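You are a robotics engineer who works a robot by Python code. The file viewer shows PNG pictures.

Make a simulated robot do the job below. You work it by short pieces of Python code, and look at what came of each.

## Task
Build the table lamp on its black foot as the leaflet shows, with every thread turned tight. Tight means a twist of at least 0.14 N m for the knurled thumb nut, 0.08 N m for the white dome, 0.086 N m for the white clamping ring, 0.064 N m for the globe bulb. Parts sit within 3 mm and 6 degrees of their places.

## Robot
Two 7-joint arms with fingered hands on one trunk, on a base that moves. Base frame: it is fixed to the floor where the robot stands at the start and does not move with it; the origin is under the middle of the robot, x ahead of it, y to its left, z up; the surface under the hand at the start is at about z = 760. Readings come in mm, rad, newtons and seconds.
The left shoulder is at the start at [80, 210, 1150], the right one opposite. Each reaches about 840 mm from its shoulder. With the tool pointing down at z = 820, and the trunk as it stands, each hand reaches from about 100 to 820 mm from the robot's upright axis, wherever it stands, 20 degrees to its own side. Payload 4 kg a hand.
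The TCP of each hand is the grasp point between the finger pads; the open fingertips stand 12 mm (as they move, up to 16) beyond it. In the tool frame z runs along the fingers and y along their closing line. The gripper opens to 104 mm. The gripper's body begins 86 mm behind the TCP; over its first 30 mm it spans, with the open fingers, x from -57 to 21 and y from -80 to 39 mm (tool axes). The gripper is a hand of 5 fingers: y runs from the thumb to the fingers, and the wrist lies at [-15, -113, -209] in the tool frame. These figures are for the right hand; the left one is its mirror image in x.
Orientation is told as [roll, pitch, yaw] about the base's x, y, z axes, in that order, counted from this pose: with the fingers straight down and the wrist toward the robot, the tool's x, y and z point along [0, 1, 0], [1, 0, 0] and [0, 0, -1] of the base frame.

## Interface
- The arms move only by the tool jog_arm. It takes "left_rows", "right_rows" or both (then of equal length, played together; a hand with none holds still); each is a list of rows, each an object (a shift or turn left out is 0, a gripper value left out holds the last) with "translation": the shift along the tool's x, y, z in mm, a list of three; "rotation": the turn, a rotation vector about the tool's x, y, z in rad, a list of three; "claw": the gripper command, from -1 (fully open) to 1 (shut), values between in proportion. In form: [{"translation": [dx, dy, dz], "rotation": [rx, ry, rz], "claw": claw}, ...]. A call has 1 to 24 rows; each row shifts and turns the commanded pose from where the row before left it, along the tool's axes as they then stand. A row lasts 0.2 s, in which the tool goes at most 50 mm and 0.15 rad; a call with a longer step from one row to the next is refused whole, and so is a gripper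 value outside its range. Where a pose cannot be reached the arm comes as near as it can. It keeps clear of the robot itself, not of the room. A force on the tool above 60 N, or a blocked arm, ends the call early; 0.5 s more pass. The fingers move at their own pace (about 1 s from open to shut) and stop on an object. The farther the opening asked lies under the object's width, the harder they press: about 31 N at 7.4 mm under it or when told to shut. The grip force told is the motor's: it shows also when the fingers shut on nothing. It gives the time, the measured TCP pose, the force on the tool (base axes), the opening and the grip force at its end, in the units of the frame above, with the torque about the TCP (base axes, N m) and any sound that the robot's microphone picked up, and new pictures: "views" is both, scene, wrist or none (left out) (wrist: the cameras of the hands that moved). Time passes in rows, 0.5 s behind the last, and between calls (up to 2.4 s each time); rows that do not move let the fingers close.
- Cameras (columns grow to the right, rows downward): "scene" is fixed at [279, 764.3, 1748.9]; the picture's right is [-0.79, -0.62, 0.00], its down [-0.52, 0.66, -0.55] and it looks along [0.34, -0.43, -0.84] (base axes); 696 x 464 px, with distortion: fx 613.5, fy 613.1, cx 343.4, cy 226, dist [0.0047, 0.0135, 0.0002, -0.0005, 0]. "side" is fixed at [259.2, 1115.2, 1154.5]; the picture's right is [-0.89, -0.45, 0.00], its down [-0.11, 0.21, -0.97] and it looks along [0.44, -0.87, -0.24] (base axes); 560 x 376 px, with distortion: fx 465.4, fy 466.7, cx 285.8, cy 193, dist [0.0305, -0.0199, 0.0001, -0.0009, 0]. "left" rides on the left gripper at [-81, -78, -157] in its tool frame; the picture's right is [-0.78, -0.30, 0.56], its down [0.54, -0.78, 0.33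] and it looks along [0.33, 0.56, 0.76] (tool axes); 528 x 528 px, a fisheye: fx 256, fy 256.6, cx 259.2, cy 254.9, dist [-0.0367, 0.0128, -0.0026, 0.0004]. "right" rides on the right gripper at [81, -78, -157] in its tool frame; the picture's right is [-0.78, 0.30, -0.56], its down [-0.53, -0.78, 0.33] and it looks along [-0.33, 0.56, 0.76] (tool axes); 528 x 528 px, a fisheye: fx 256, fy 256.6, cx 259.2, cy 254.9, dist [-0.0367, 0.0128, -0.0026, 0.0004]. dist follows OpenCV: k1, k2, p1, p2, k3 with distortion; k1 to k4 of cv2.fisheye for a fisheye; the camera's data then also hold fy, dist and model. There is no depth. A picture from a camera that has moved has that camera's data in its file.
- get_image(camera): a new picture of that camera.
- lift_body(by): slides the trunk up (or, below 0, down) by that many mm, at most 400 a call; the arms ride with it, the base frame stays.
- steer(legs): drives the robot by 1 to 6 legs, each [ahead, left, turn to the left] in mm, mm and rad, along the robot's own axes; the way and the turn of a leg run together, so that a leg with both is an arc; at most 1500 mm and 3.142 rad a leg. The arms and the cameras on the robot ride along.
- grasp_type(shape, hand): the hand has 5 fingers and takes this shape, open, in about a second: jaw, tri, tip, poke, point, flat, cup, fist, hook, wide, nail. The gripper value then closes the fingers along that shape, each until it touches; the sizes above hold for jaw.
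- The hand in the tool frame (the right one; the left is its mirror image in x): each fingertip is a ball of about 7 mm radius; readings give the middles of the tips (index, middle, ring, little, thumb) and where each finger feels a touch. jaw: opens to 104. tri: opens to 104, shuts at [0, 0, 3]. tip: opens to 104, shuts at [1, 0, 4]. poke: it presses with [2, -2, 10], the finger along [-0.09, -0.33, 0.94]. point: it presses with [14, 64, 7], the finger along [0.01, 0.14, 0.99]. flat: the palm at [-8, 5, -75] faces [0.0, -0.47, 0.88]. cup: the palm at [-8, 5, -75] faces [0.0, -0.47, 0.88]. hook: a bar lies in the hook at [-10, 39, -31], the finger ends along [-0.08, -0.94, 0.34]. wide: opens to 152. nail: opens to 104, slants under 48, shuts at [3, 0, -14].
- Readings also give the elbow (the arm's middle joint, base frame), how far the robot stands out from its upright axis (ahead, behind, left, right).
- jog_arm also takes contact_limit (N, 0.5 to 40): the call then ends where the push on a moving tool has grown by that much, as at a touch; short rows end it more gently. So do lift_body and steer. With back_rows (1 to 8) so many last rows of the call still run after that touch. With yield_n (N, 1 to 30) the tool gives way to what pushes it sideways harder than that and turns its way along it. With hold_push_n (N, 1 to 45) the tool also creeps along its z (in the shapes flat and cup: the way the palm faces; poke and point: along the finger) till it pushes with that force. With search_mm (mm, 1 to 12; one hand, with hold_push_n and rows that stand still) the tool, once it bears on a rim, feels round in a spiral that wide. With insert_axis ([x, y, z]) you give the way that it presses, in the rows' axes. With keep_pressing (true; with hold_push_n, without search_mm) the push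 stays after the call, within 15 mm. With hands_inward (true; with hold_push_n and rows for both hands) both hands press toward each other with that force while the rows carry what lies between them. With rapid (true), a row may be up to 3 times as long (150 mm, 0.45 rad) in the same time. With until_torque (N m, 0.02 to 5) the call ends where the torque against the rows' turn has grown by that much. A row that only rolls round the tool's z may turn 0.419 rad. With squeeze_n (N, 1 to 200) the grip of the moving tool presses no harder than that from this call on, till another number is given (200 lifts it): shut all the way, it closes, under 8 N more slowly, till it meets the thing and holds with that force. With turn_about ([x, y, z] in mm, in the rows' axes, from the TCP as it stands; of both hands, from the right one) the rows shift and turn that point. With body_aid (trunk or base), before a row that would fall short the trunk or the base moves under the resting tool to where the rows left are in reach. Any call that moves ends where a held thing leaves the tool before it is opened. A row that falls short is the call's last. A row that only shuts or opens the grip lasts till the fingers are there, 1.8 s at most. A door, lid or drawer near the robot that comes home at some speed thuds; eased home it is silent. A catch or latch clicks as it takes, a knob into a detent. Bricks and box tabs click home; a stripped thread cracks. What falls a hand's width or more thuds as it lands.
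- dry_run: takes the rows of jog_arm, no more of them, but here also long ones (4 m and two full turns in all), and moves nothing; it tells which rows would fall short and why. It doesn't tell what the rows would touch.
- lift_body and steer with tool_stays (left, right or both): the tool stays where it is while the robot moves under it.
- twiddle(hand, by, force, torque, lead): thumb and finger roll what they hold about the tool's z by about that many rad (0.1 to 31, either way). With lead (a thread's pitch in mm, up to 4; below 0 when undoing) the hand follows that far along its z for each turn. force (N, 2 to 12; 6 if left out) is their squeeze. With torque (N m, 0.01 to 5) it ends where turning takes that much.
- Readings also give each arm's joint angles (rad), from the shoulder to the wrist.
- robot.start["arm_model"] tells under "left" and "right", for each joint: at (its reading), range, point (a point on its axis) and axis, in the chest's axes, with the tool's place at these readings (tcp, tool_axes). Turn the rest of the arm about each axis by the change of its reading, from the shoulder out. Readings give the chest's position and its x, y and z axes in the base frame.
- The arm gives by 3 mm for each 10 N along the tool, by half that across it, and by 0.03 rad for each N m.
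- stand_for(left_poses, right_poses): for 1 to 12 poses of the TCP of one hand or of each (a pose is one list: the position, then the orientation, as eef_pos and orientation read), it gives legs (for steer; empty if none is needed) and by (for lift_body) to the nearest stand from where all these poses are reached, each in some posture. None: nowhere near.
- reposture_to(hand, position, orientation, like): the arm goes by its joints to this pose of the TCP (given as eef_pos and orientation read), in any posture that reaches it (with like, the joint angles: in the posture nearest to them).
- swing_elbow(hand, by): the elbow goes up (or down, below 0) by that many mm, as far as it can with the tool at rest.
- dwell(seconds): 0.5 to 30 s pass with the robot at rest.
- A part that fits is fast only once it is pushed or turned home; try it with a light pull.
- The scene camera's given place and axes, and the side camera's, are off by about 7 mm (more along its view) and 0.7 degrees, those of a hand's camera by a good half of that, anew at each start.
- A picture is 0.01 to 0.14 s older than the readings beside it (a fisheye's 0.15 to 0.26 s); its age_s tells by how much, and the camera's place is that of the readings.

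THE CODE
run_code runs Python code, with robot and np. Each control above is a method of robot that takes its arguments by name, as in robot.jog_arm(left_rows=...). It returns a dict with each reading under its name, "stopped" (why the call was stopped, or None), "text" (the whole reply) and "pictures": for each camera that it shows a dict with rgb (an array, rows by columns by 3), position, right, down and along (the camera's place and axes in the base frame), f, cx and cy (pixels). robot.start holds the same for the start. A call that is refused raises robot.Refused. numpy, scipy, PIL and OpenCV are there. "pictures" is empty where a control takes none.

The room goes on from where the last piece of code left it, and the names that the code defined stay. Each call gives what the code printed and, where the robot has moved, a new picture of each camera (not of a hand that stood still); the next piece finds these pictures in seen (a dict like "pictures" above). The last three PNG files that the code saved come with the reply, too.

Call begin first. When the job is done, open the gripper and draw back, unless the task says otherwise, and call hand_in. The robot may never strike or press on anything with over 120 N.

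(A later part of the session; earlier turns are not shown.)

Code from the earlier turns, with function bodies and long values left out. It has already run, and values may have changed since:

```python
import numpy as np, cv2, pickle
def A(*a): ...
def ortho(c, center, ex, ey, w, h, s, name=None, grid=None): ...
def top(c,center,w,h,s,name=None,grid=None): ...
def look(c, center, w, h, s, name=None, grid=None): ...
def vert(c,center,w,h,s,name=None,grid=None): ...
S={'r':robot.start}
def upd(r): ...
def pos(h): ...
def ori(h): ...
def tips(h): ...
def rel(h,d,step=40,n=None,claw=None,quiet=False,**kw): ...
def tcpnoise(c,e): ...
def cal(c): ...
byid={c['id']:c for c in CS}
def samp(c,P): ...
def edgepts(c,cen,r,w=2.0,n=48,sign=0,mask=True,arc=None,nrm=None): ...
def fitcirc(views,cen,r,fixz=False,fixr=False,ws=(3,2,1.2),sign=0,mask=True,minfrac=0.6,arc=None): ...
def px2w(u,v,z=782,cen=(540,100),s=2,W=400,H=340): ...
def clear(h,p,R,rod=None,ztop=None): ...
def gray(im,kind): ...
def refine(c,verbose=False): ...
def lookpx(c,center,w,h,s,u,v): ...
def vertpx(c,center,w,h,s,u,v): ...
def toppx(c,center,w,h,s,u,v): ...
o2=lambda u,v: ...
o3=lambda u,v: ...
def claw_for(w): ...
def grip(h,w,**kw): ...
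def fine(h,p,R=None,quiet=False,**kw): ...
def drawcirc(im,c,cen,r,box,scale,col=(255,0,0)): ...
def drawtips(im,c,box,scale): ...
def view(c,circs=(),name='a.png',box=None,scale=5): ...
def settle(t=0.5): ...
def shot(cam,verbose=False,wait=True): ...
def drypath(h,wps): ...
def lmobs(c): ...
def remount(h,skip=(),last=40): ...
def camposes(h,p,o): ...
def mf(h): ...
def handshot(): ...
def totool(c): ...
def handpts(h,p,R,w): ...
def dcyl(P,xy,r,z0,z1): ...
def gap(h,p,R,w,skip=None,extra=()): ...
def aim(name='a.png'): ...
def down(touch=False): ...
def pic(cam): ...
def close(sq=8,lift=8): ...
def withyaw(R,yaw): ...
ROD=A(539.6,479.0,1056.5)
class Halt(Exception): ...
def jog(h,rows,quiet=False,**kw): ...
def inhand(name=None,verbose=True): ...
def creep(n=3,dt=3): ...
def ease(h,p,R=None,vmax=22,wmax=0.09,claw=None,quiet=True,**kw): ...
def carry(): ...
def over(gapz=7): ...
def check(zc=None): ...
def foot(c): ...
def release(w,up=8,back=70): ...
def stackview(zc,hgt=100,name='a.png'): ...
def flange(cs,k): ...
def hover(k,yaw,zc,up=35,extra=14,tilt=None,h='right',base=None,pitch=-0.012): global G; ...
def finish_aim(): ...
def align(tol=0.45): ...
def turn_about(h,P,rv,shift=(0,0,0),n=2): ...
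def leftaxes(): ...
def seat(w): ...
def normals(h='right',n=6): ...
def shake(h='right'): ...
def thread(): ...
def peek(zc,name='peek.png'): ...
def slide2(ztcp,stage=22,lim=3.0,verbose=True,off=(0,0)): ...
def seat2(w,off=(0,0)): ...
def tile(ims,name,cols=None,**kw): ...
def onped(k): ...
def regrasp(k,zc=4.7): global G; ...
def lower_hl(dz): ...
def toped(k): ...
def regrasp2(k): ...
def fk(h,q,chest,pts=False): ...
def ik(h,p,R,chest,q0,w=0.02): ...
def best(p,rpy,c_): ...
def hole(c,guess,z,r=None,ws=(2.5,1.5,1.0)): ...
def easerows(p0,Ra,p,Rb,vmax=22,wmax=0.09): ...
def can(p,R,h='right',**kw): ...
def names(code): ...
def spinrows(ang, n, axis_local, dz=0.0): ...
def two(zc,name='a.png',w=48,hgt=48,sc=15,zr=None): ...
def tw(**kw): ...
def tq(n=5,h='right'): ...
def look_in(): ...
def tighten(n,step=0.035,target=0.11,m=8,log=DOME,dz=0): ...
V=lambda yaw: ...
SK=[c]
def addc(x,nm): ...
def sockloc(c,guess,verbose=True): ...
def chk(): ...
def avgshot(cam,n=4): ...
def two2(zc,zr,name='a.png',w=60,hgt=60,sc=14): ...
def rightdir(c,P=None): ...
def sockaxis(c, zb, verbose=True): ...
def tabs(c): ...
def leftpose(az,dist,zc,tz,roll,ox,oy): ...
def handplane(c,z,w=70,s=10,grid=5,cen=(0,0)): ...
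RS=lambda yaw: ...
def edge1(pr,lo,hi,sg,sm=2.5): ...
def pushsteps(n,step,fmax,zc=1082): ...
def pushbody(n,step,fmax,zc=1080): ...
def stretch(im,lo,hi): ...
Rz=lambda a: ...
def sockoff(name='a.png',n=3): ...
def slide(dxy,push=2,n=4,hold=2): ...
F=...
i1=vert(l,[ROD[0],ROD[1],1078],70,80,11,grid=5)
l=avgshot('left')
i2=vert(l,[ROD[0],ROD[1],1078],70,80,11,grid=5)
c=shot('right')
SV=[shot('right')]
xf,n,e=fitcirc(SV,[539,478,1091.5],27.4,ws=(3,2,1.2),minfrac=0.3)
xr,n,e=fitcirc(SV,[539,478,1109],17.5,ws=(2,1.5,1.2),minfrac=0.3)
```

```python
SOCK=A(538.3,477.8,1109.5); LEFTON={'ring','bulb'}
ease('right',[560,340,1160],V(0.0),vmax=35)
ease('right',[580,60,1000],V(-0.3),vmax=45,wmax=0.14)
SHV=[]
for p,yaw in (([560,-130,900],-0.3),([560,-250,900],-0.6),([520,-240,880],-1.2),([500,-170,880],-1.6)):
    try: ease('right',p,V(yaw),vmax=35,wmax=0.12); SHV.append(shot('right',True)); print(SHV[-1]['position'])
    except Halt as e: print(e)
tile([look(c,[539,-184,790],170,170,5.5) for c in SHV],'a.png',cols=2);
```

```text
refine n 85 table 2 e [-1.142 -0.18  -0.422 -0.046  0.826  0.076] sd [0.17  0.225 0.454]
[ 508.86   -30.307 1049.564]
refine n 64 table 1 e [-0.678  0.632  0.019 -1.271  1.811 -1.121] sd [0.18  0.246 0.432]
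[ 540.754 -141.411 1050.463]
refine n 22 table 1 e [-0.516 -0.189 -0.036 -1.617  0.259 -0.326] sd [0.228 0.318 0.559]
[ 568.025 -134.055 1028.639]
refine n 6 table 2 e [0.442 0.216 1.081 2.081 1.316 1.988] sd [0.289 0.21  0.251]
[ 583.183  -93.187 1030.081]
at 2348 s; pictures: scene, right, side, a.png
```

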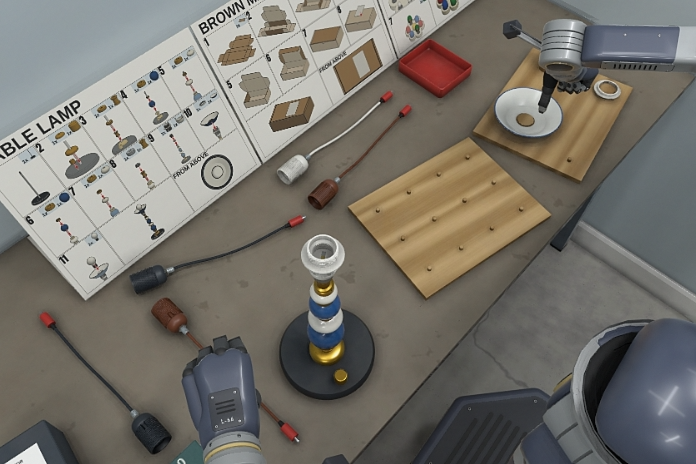

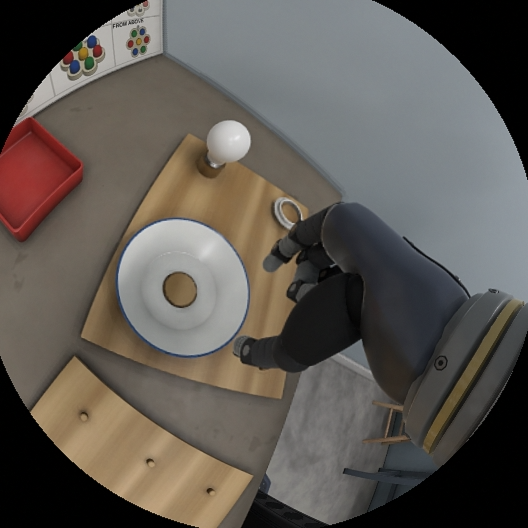

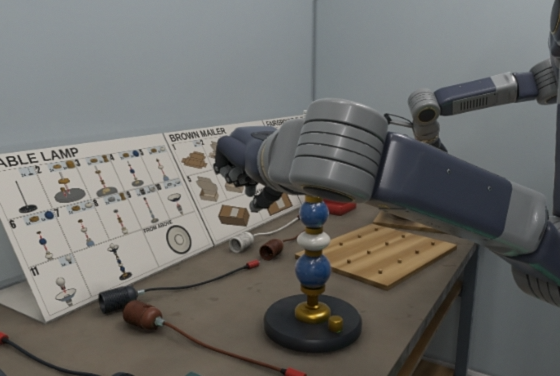

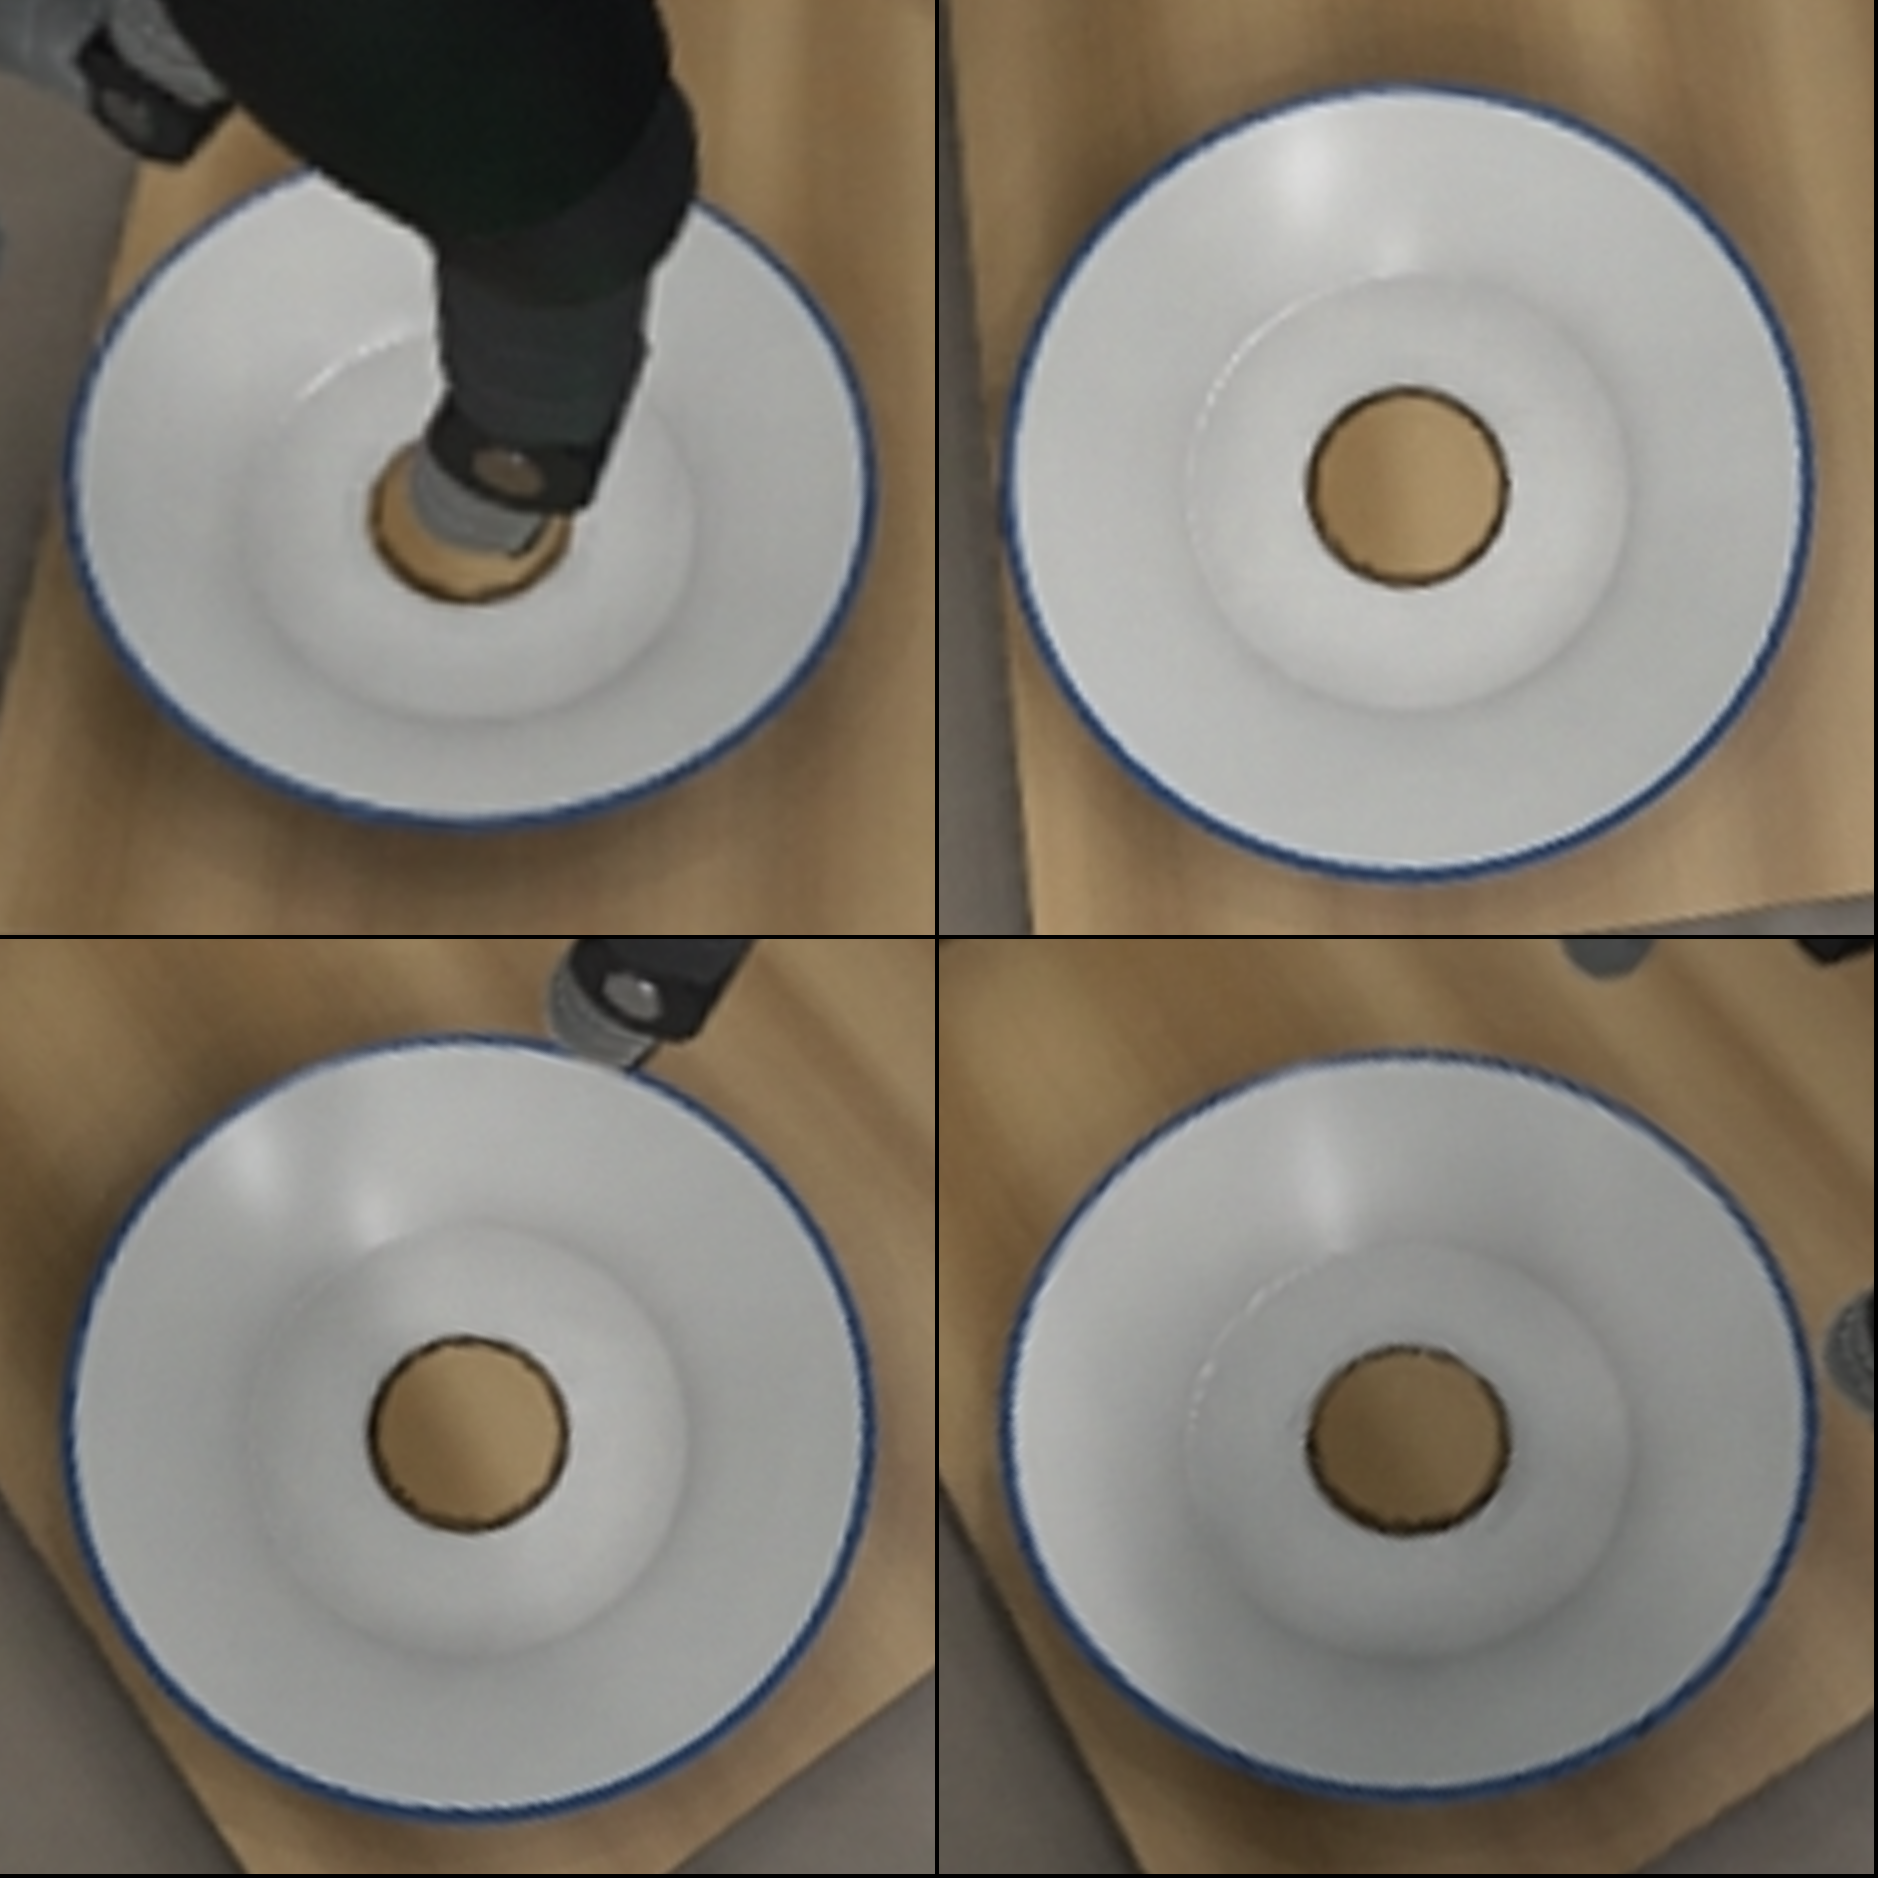

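```python
vs=SHV+SK+[byid[2],byid[4]]
xi,n,e=fitcirc(vs,[539,-184,800],68.5,ws=(3,2,1.2),minfrac=0.3,sign=-1); print('rim a',xi,n,e)
xo,n,e=fitcirc(vs,[539,-184,800],70.5,ws=(3,2,1.2),minfrac=0.3,sign=1); print('rim b',xo,n,e)
xh,n,e=fitcirc(vs,[539,-184,774],19.5,ws=(2.5,1.5,1.0),minfrac=0.3,sign=1); print('hole',xh,n,e)
xb,n,e=fitcirc(vs,[539,-184,776],17.5,ws=(2.5,1.5,1.0),minfrac=0.3,sign=-1); print('boss',xb,n,e)
ease('right',[539,-184,900],V(-0.5),vmax=25,wmax=0.12)
r=upd(robot.grasp_type(shape='wide',hand='right')); print(r['right_opening'],tips('right').round(1).tolist())
WT={}
for cl_ in (-1,-0.9,-0.8,-0.7,-0.6):
    r=jog('right',[{'claw':cl_}],quiet=True,squeeze_n=8); WT[cl_]=tips('right'); print(cl_,r['right_opening'],tips('right').round(1).tolist())
r=jog('right',[{'claw':-1}],quiet=True)
c=shot('right'); s_=shot('scene'); 
tile([look(SHV[0],[539,-184,790],170,170,5), look(byid[16],[539,-184,790],170,170,5)],'a.png');
```

```text
rim a [ 539.002 -183.264  799.849   68.754] 9 0.3247769581466713
rim b [ 539.024 -183.354  799.858   71.059] 9 0.2870753827411221
hole [ 539.05  -182.969  774.324   19.641] 8 0.2868953300991066
boss [ 538.941 -182.876  775.426   17.312] 8 0.2950768683010079
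149.8 [[5.7, 81.7, -14.2], [-10.9, 81.3, -12.4], [-28.5, 75.1, -12.4], [-46.1, 71.6, -29.5], [-1.5, -83.4, -13.6]]
-1 151.7 [[5.7, 81.7, -14.2], [-10.6, 83.1, -13.1], [-28.9, 82.4, -17.8], [-45.1, 76.9, -36.9], [0.0, -84.6, -16.5]]
-0.9 144.2 [[5.5, 79.0, -11.1], [-10.7, 79.6, -9.8], [-28.6, 80.5, -13.9], [-44.5, 74.9, -35.5], [-0.1, -79.6, -11.0]]
-0.8 137.5 [[6.0, 74.6, -8.1], [-11.2, 75.5, -5.7], [-27.6, 75.6, -10.4], [-44.4, 71.4, -32.2], [0.1, -75.7, -8.8]]
-0.7 130.9 [[6.2, 69.7, -4.9], [-11.5, 70.5, -4.1], [-27.4, 72.0, -8.4], [-42.8, 69.4, -27.7], [-0.5, -70.6, -6.7]]
-0.6 123.3 [[5.6, 65.1, -0.5], [-10.6, 66.9, -1.1], [-27.4, 67.8, -5.3], [-42.7, 65.9, -25.0], [0.4, -65.0, -2.8]]
at 2360 s; pictures: scene, right, side, a.png
```

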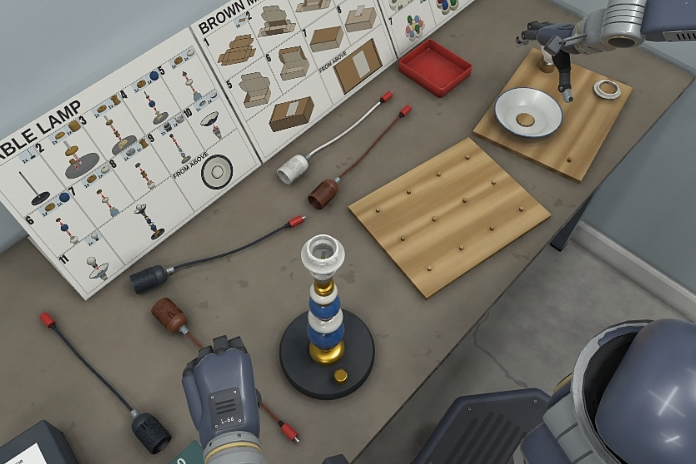

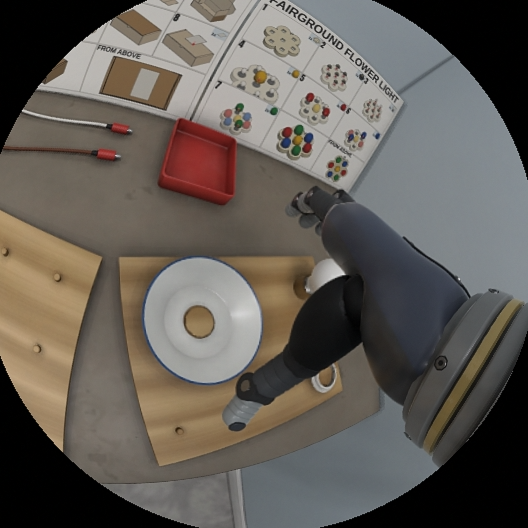

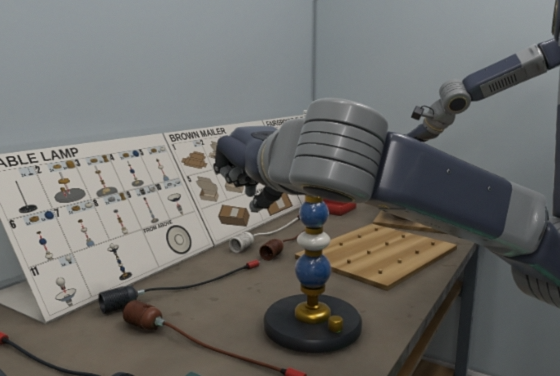

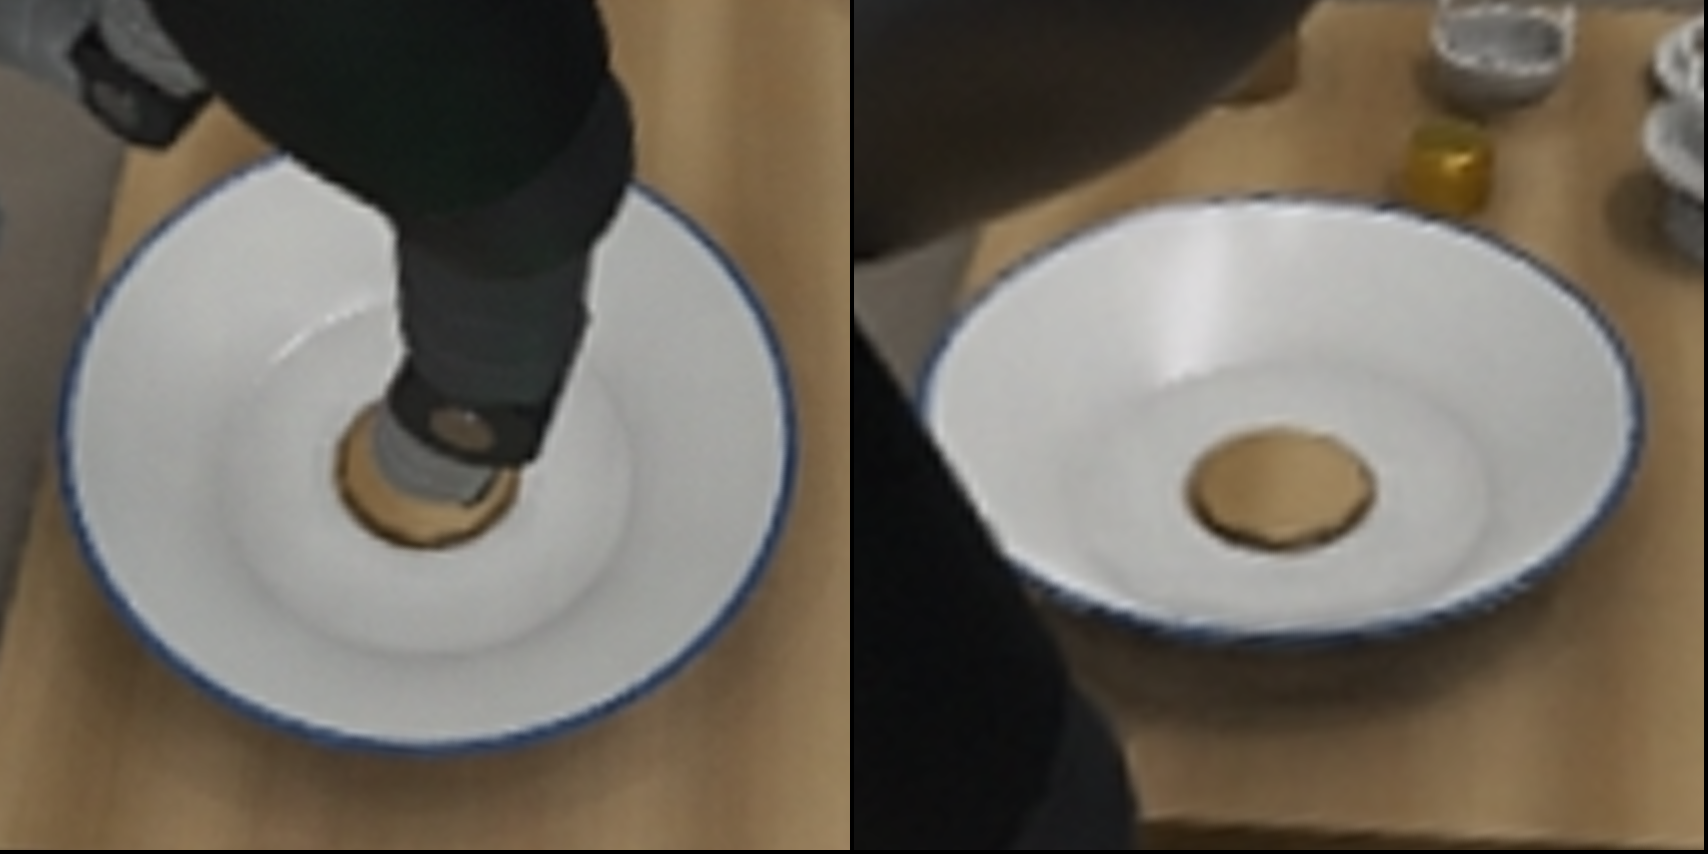

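```python
r=jog('right',[{'claw':-0.87}],quiet=True)
ease('right',[640,100,1020],V(0.3),vmax=45,wmax=0.14)
ease('right',[690,330,1110],V(0.9),vmax=40,wmax=0.12)
ease('right',[680,520,1075],V(1.11),vmax=25,wmax=0.12); chk()
def handview(l=None,w=220,h=150,s=4.3,zc=-40):
    l=l or avgshot('left',3); R=ori('right'); return ortho(l,pos('right')+R@A(0,0,zc),-R[:,1],R[:,2],w,h,s,grid=10)
ims=[handview()]; print(tips('right').round(1).tolist())
r=jog('right',[{'claw':-1}],quiet=True); ims.append(handview())
tile(ims,'a.png');
```

```text
[ 681.5  519.4 1075.4] [0.002, -0.009, 1.111] open 142.8 0.2
[[5.5, 78.4, -10.2], [-10.6, 77.9, -7.4], [-28.2, 78.7, -13.2], [-43.9, 73.9, -32.8], [-0.2, -79.3, -11.5]]
at 2372 s; pictures: scene, right, side, a.png
```

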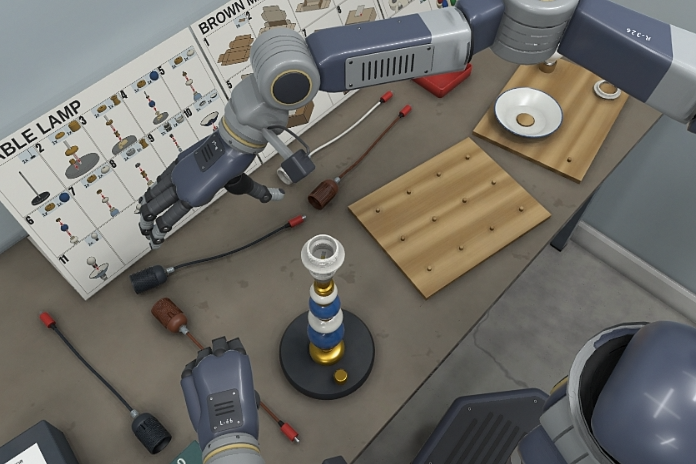

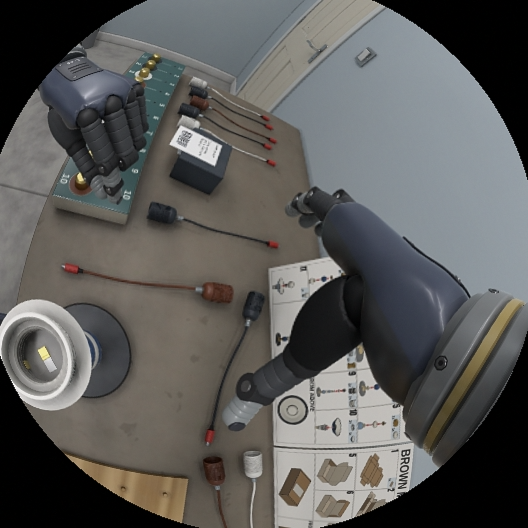

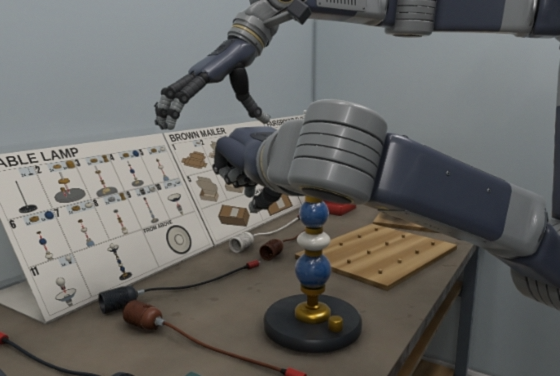

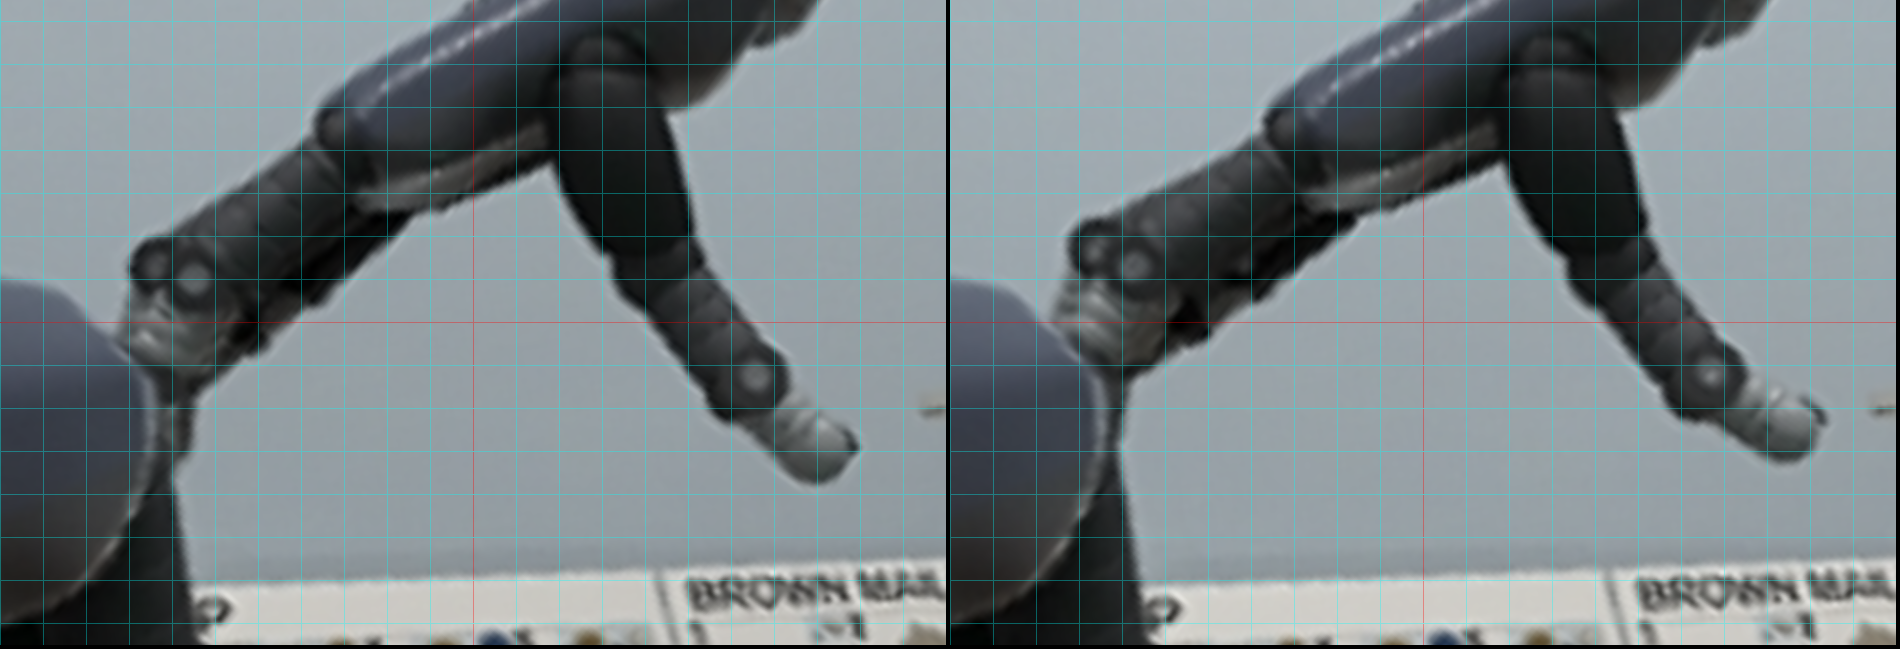

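```python
r=jog('right',[{'claw':0.3}],quiet=True)
r=upd(robot.grasp_type(shape='tri',hand='right')); 
ims=[]
for cl_ in (0.72,1.0):
    r=jog('right',[{'claw':cl_}],quiet=True,squeeze_n=8); print(cl_,r['right_opening'],tips('right').round(1).tolist()); ims.append(handview(w=130,h=130,s=6,zc=-45))
r=jog('right',[{'claw':0.72}],quiet=True)
tile(ims,'b.png')
tile([top(SHV[0],[600,-180,771.7],400,400,2.3,grid=20),top(SHV[1],[600,-180,771.7],400,400,2.3,grid=20)],'a.png')
def RW(phi,beta):
    o=A(np.cos(phi),np.sin(phi),0); u=A(0,0,1.); y=o*np.sin(beta)-u*np.cos(beta); z=-o*np.cos(beta)-u*np.sin(beta); return np.c_[np.cross(y,z),y,z]
chest=np.array(S['r']['chest position']); qR=np.array(S['r']['right_joint angles']); print(chest)
for phi in (-20,0,20,40):
  for dy,dz in ((0,0),(-100,0),(-100,-80),(-200,0)):
    ph=np.radians(phi); p=A(539+62*np.cos(ph),-183+62*np.sin(ph),792)
    q,e,mg,j=ik('right',p,RW(ph,0.72),chest+A(0,dy,dz),A(0.3,0.8,-0.8,1.0,0.8,-1.0,0.3)); print('board',phi,dy,dz,q.round(2),round(e,1),round(mg,2),j)
for phi in (-70,-45,-20):
  for dy,dz in ((0,0),(0,100),(0,190),(-100,190)):
    ph=np.radians(phi); p=A(538+62*np.cos(ph),478+62*np.sin(ph),1145)
    q,e,mg,j=ik('right',p,RW(ph,0.6),chest+A(0,dy,dz),qR); print('lamp',phi,dy,dz,q.round(2),round(e,1),round(mg,2),j)
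```

```text
0.72 15.5 [[7.6, 11.1, 2.8], [-8.7, 12.2, 2.4], [-25.1, -7.2, -56.9], [-35.2, -7.9, -63.3], [1.7, -12.0, 2.4]]
1.0 0.2 [[7.4, 4.4, 3.4], [-7.8, 3.9, 2.4], [-25.5, -7.0, -57.6], [-36.1, -8.8, -64.1], [-0.3, -2.7, 2.3]]
[ 108.   314.4 1260.5]
board -20 0 0 [ 0.64  1.17 -0.95  0.03  0.88 -1.31 -0.24] 35.9 0.0 4
board -20 -100 0 [ 0.52  1.11 -0.86  0.11  0.8  -1.39 -0.08] 0.1 0.08 4
board -20 -100 -80 [ 0.75  1.21 -1.36  0.53  1.23 -1.57  0.13] 0.0 0.44 6
board -20 -200 0 [ 0.62  1.01 -1.29  0.59  1.09 -1.45  0.32] 0.0 0.55 6
board 0 0 0 [ 0.56  1.16 -0.94  0.03  0.82 -1.31 -0.5 ] 24.9 0.0 4
board 0 -100 0 [ 0.51  1.07 -1.02  0.26  0.87 -1.42 -0.26] 0.0 0.22 4
board 0 -100 -80 [ 0.69  1.21 -1.42  0.6   1.22 -1.56 -0.08] 0.0 0.44 6
board 0 -200 0 [ 0.51  1.02 -1.3   0.58  1.06 -1.46  0.07] 0.0 0.54 4
board 20 0 0 [ 0.48  1.14 -0.87  0.03  0.7  -1.3  -0.75] 5.1 0.0 4
board 20 -100 0 [ 0.56  1.03 -1.24  0.5   0.94 -1.44 -0.39] 0.0 0.46 4
board 20 -100 -80 [ 0.7   1.22 -1.52  0.76  1.23 -1.55 -0.25] 0.0 0.46 6
board 20 -200 0 [ 0.47  1.02 -1.38  0.67  1.04 -1.46 -0.12] 0.0 0.55 6
board 40 0 0 [ 0.67  1.02 -1.22  0.51  0.84 -1.39 -0.83] 0.0 0.47 4
board 40 -100 0 [ 0.64  1.   -1.42  0.75  0.96 -1.44 -0.52] 0.0 0.57 6
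board 40 -100 -80 [ 0.73  1.22 -1.62  0.97  1.22 -1.53 -0.41] 0.0 0.48 6
board 40 -200 0 [ 0.48  1.   -1.48  0.83  1.02 -1.46 -0.28] 0.0 0.55 6
lamp -70 0 0 [ 0.15  1.68 -1.37  1.27  1.85 -1.56  2.39] 0.0 0.45 6
lamp -70 0 100 [ 0.17  1.49 -1.48  1.32  1.7  -1.4   2.36] 0.0 0.6 6
lamp -70 0 190 [ 0.17  1.27 -1.51  1.28  1.51 -1.32  2.29] 0.0 0.69 6
lamp -70 -100 190 [-0.18  1.26 -1.39  0.97  1.45 -1.32  2.31] 0.0 0.68 6
lamp -45 0 0 [-0.06  1.69 -1.41  0.84  1.88 -1.73  1.76] 0.0 0.28 6
lamp -45 0 100 [-0.04  1.51 -1.46  0.9   1.78 -1.57  1.73] 0.0 0.44 6
lamp -45 0 190 [-0.06  1.33 -1.47  0.84  1.64 -1.46  1.65] 0.0 0.55 6
lamp -45 -100 190 [-0.47  1.35 -1.24  0.35  1.51 -1.47  1.56] 0.0 0.31 4
lamp -20 0 0 [-0.51  1.72 -1.15  0.05  1.43 -1.93  0.98] 0.1 0.02 4
lamp -20 0 100 [-0.42  1.53 -1.32  0.24  1.59 -1.77  1.03] 0.0 0.2 4
lamp -20 0 190 [-0.51  1.4  -1.14  0.07  1.39 -1.63  0.91] 0.1 0.03 4
lamp -20 -100 190 [-0.65  1.42 -1.14  0.03  1.41 -1.51  1.04] 43.5 0.0 4
at 2380 s; pictures: scene, right, side, b.png, a.png
```

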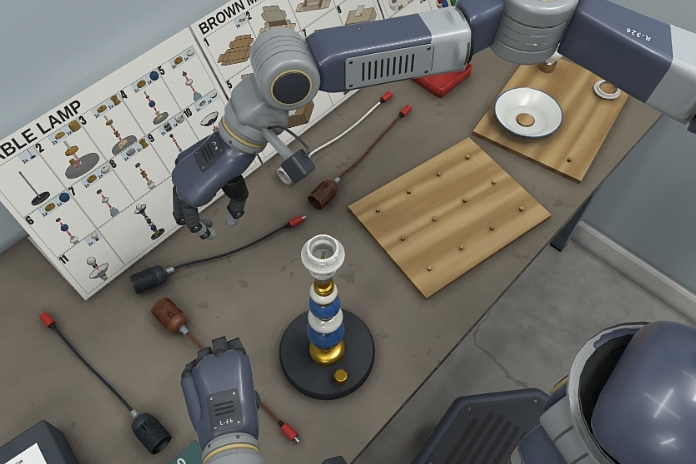

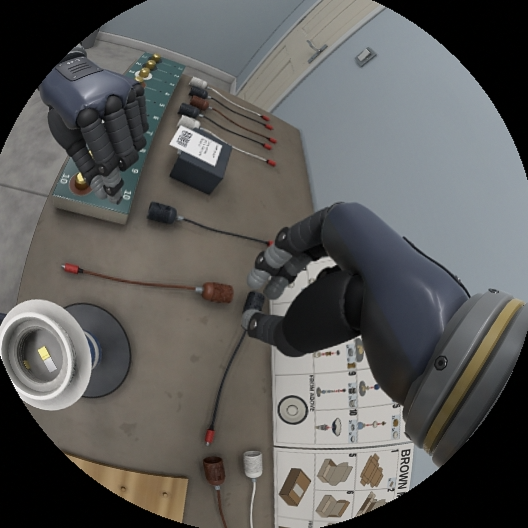

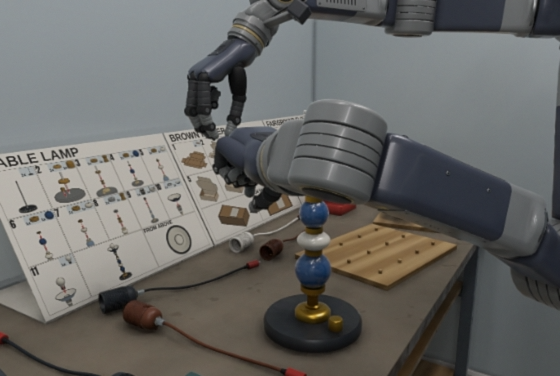

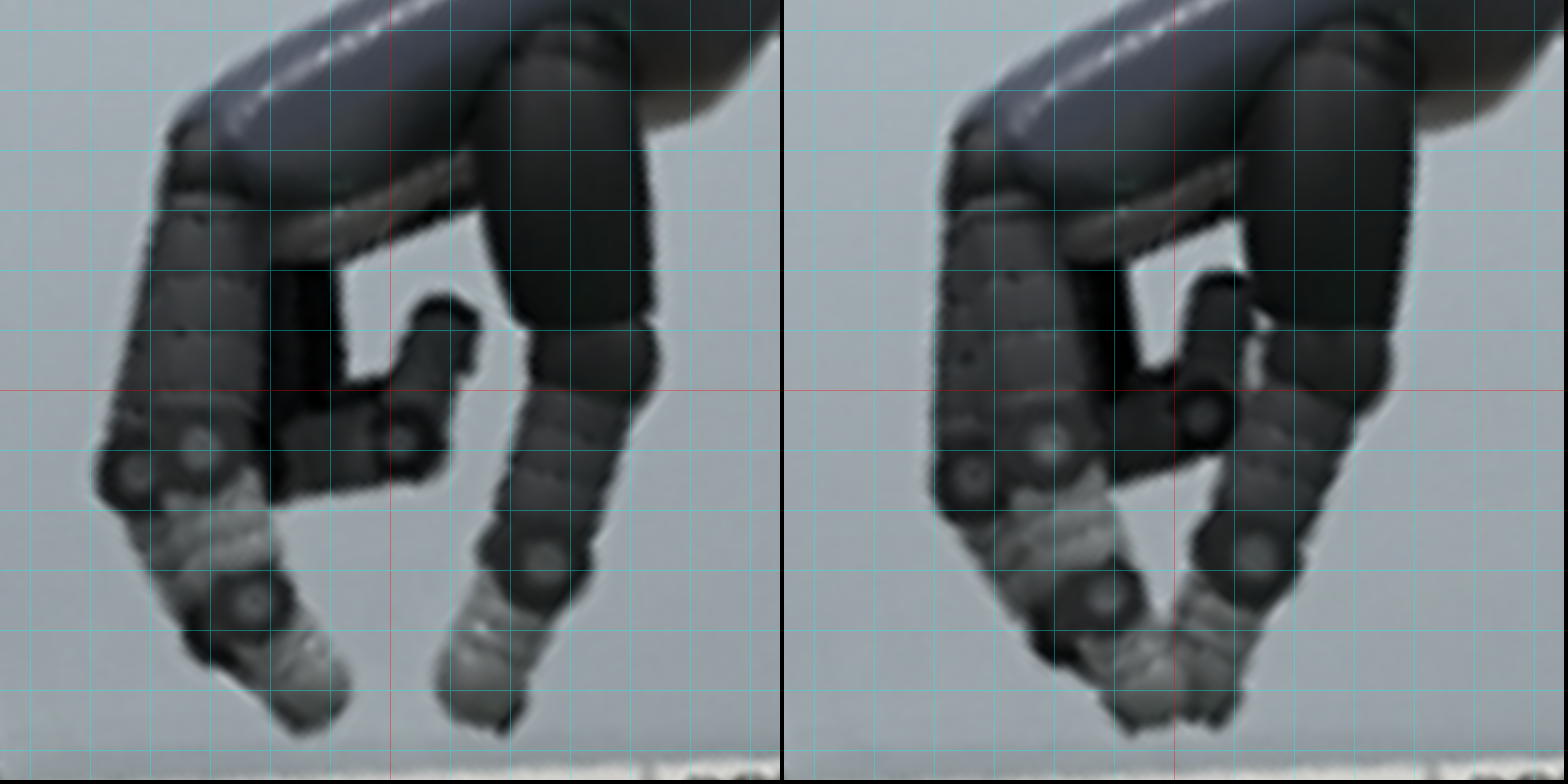

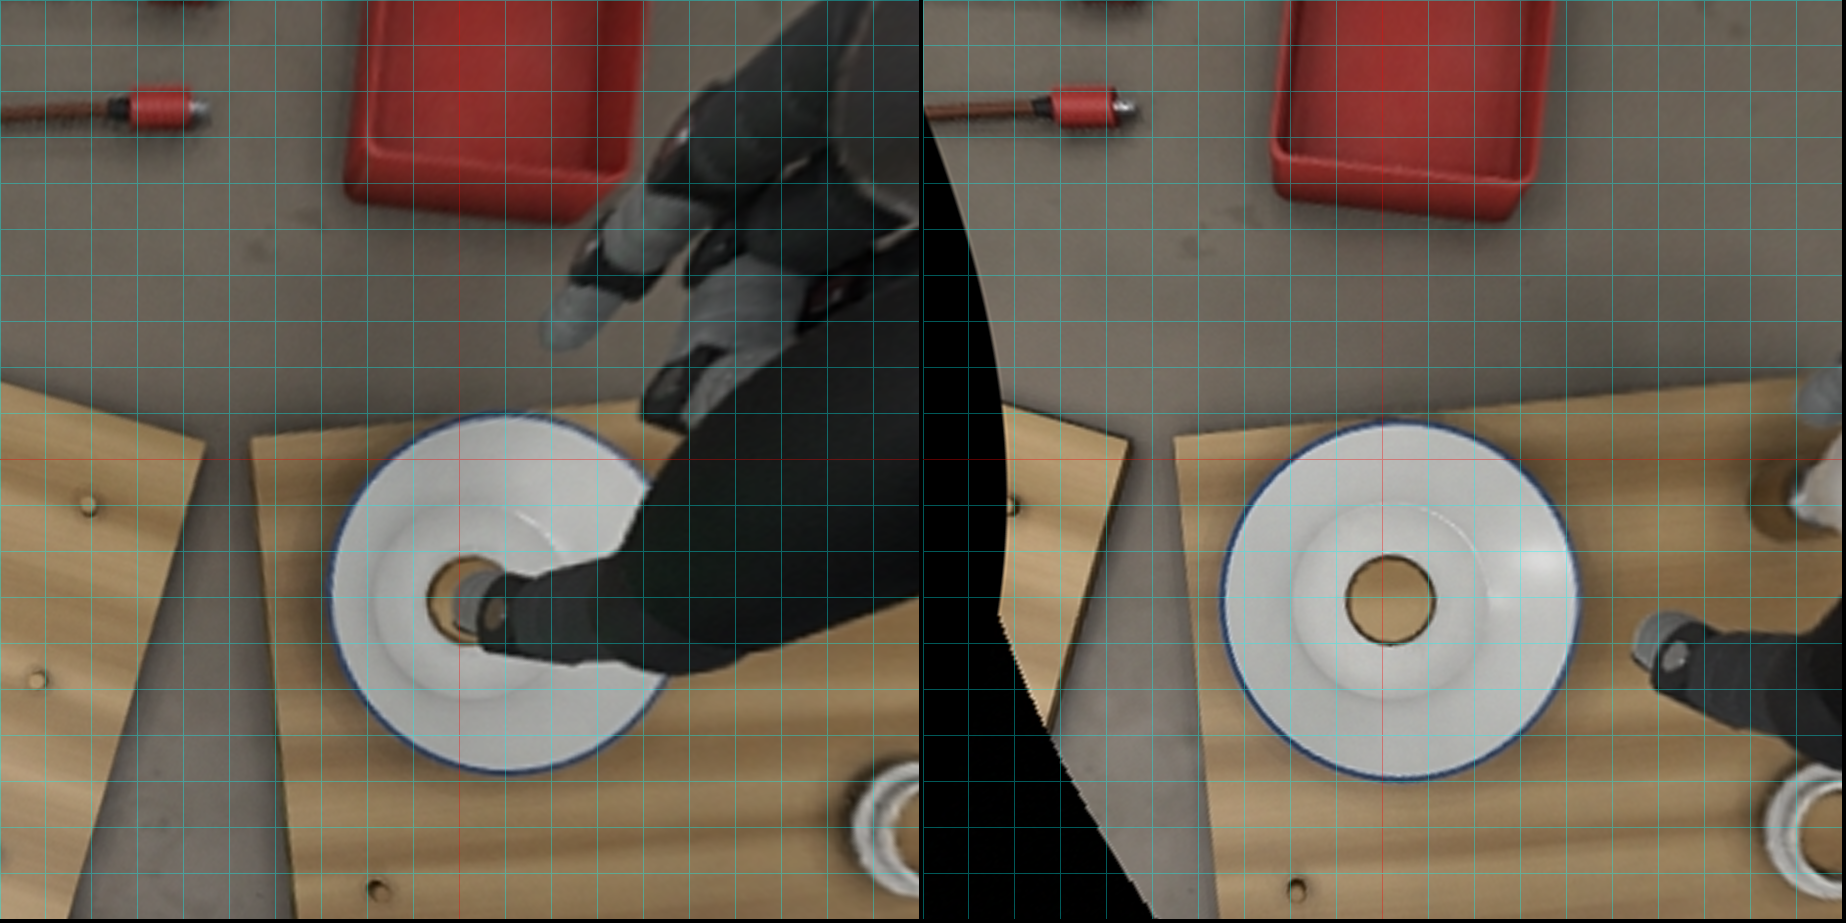

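```python
ease('right',[680,300,1100],V(0.7),vmax=35,wmax=0.12)
ease('right',[640,80,1000],V(0.2),vmax=40,wmax=0.12)
r=upd(robot.steer(legs=[[0,-100,0]],tool_stays='left')); print(r['stopped'],r['robot x, y, heading'],r.get('heard')); chk()
SHC=A(539.0,-183.2,799.85); PHI=np.radians(15); BETA=np.radians(46)
def shadepinch(C,phi,beta,D,off=0.0):
    o=A(np.cos(phi),np.sin(phi),0); u=A(0,0,1.); sl=np.radians(43.6); s=-o*np.cos(sl)-u*np.sin(sl); nrm=-o*np.sin(sl)+u*np.cos(sl)
    R=RW(phi,beta); con=C+o*70.0+s*D+nrm*off; return con-R[:,2]*3.0,R
pg,Rg=shadepinch(SHC,PHI,BETA,11,2.0); print(pg)
ease('right',[620,-130,900],Rg,vmax=30,wmax=0.1)
ease('right',pg-Rg[:,2]*45+A(0,0,10),Rg,vmax=20); chk(); print(S['r']['right_joint angles'],S['r']['right_elbow']); 
c=shot('right',True); x,n,e=fitcirc([c],SHC,71.0,fixz=True,ws=(3,2,1.2),minfrac=0.3,sign=1); print(x,e,c['tp'])
view(c,[(x[:3],x[3])],'a.png',box=(120,160,400,440),scale=4);
```

```text
None [104.6, 209.9, 0.002] None
[ 639.9  -20.6 1000.9] [-0.009, -0.008, 0.199] open 14.9 0.1
[ 599.601 -166.962  795.871]
[ 628.7 -158.7  839. ] [-0.001, 0.767, 0.263] open 14.9 0.1
[0.602, 1.332, -1.974, 0.593, 1.742, -1.262, -0.248] [415.3, -177.1, 1196.7]
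refine n 10 table 2 e [-0.176 -0.303  0.861  0.127  1.963  4.082] sd [0.183 0.146 0.174]
[ 539.496 -184.399  799.85    71.45 ] 0.13322970796996714 [ 629.076 -157.85   839.715]
at 2394 s; pictures: scene, right, side, a.png
```

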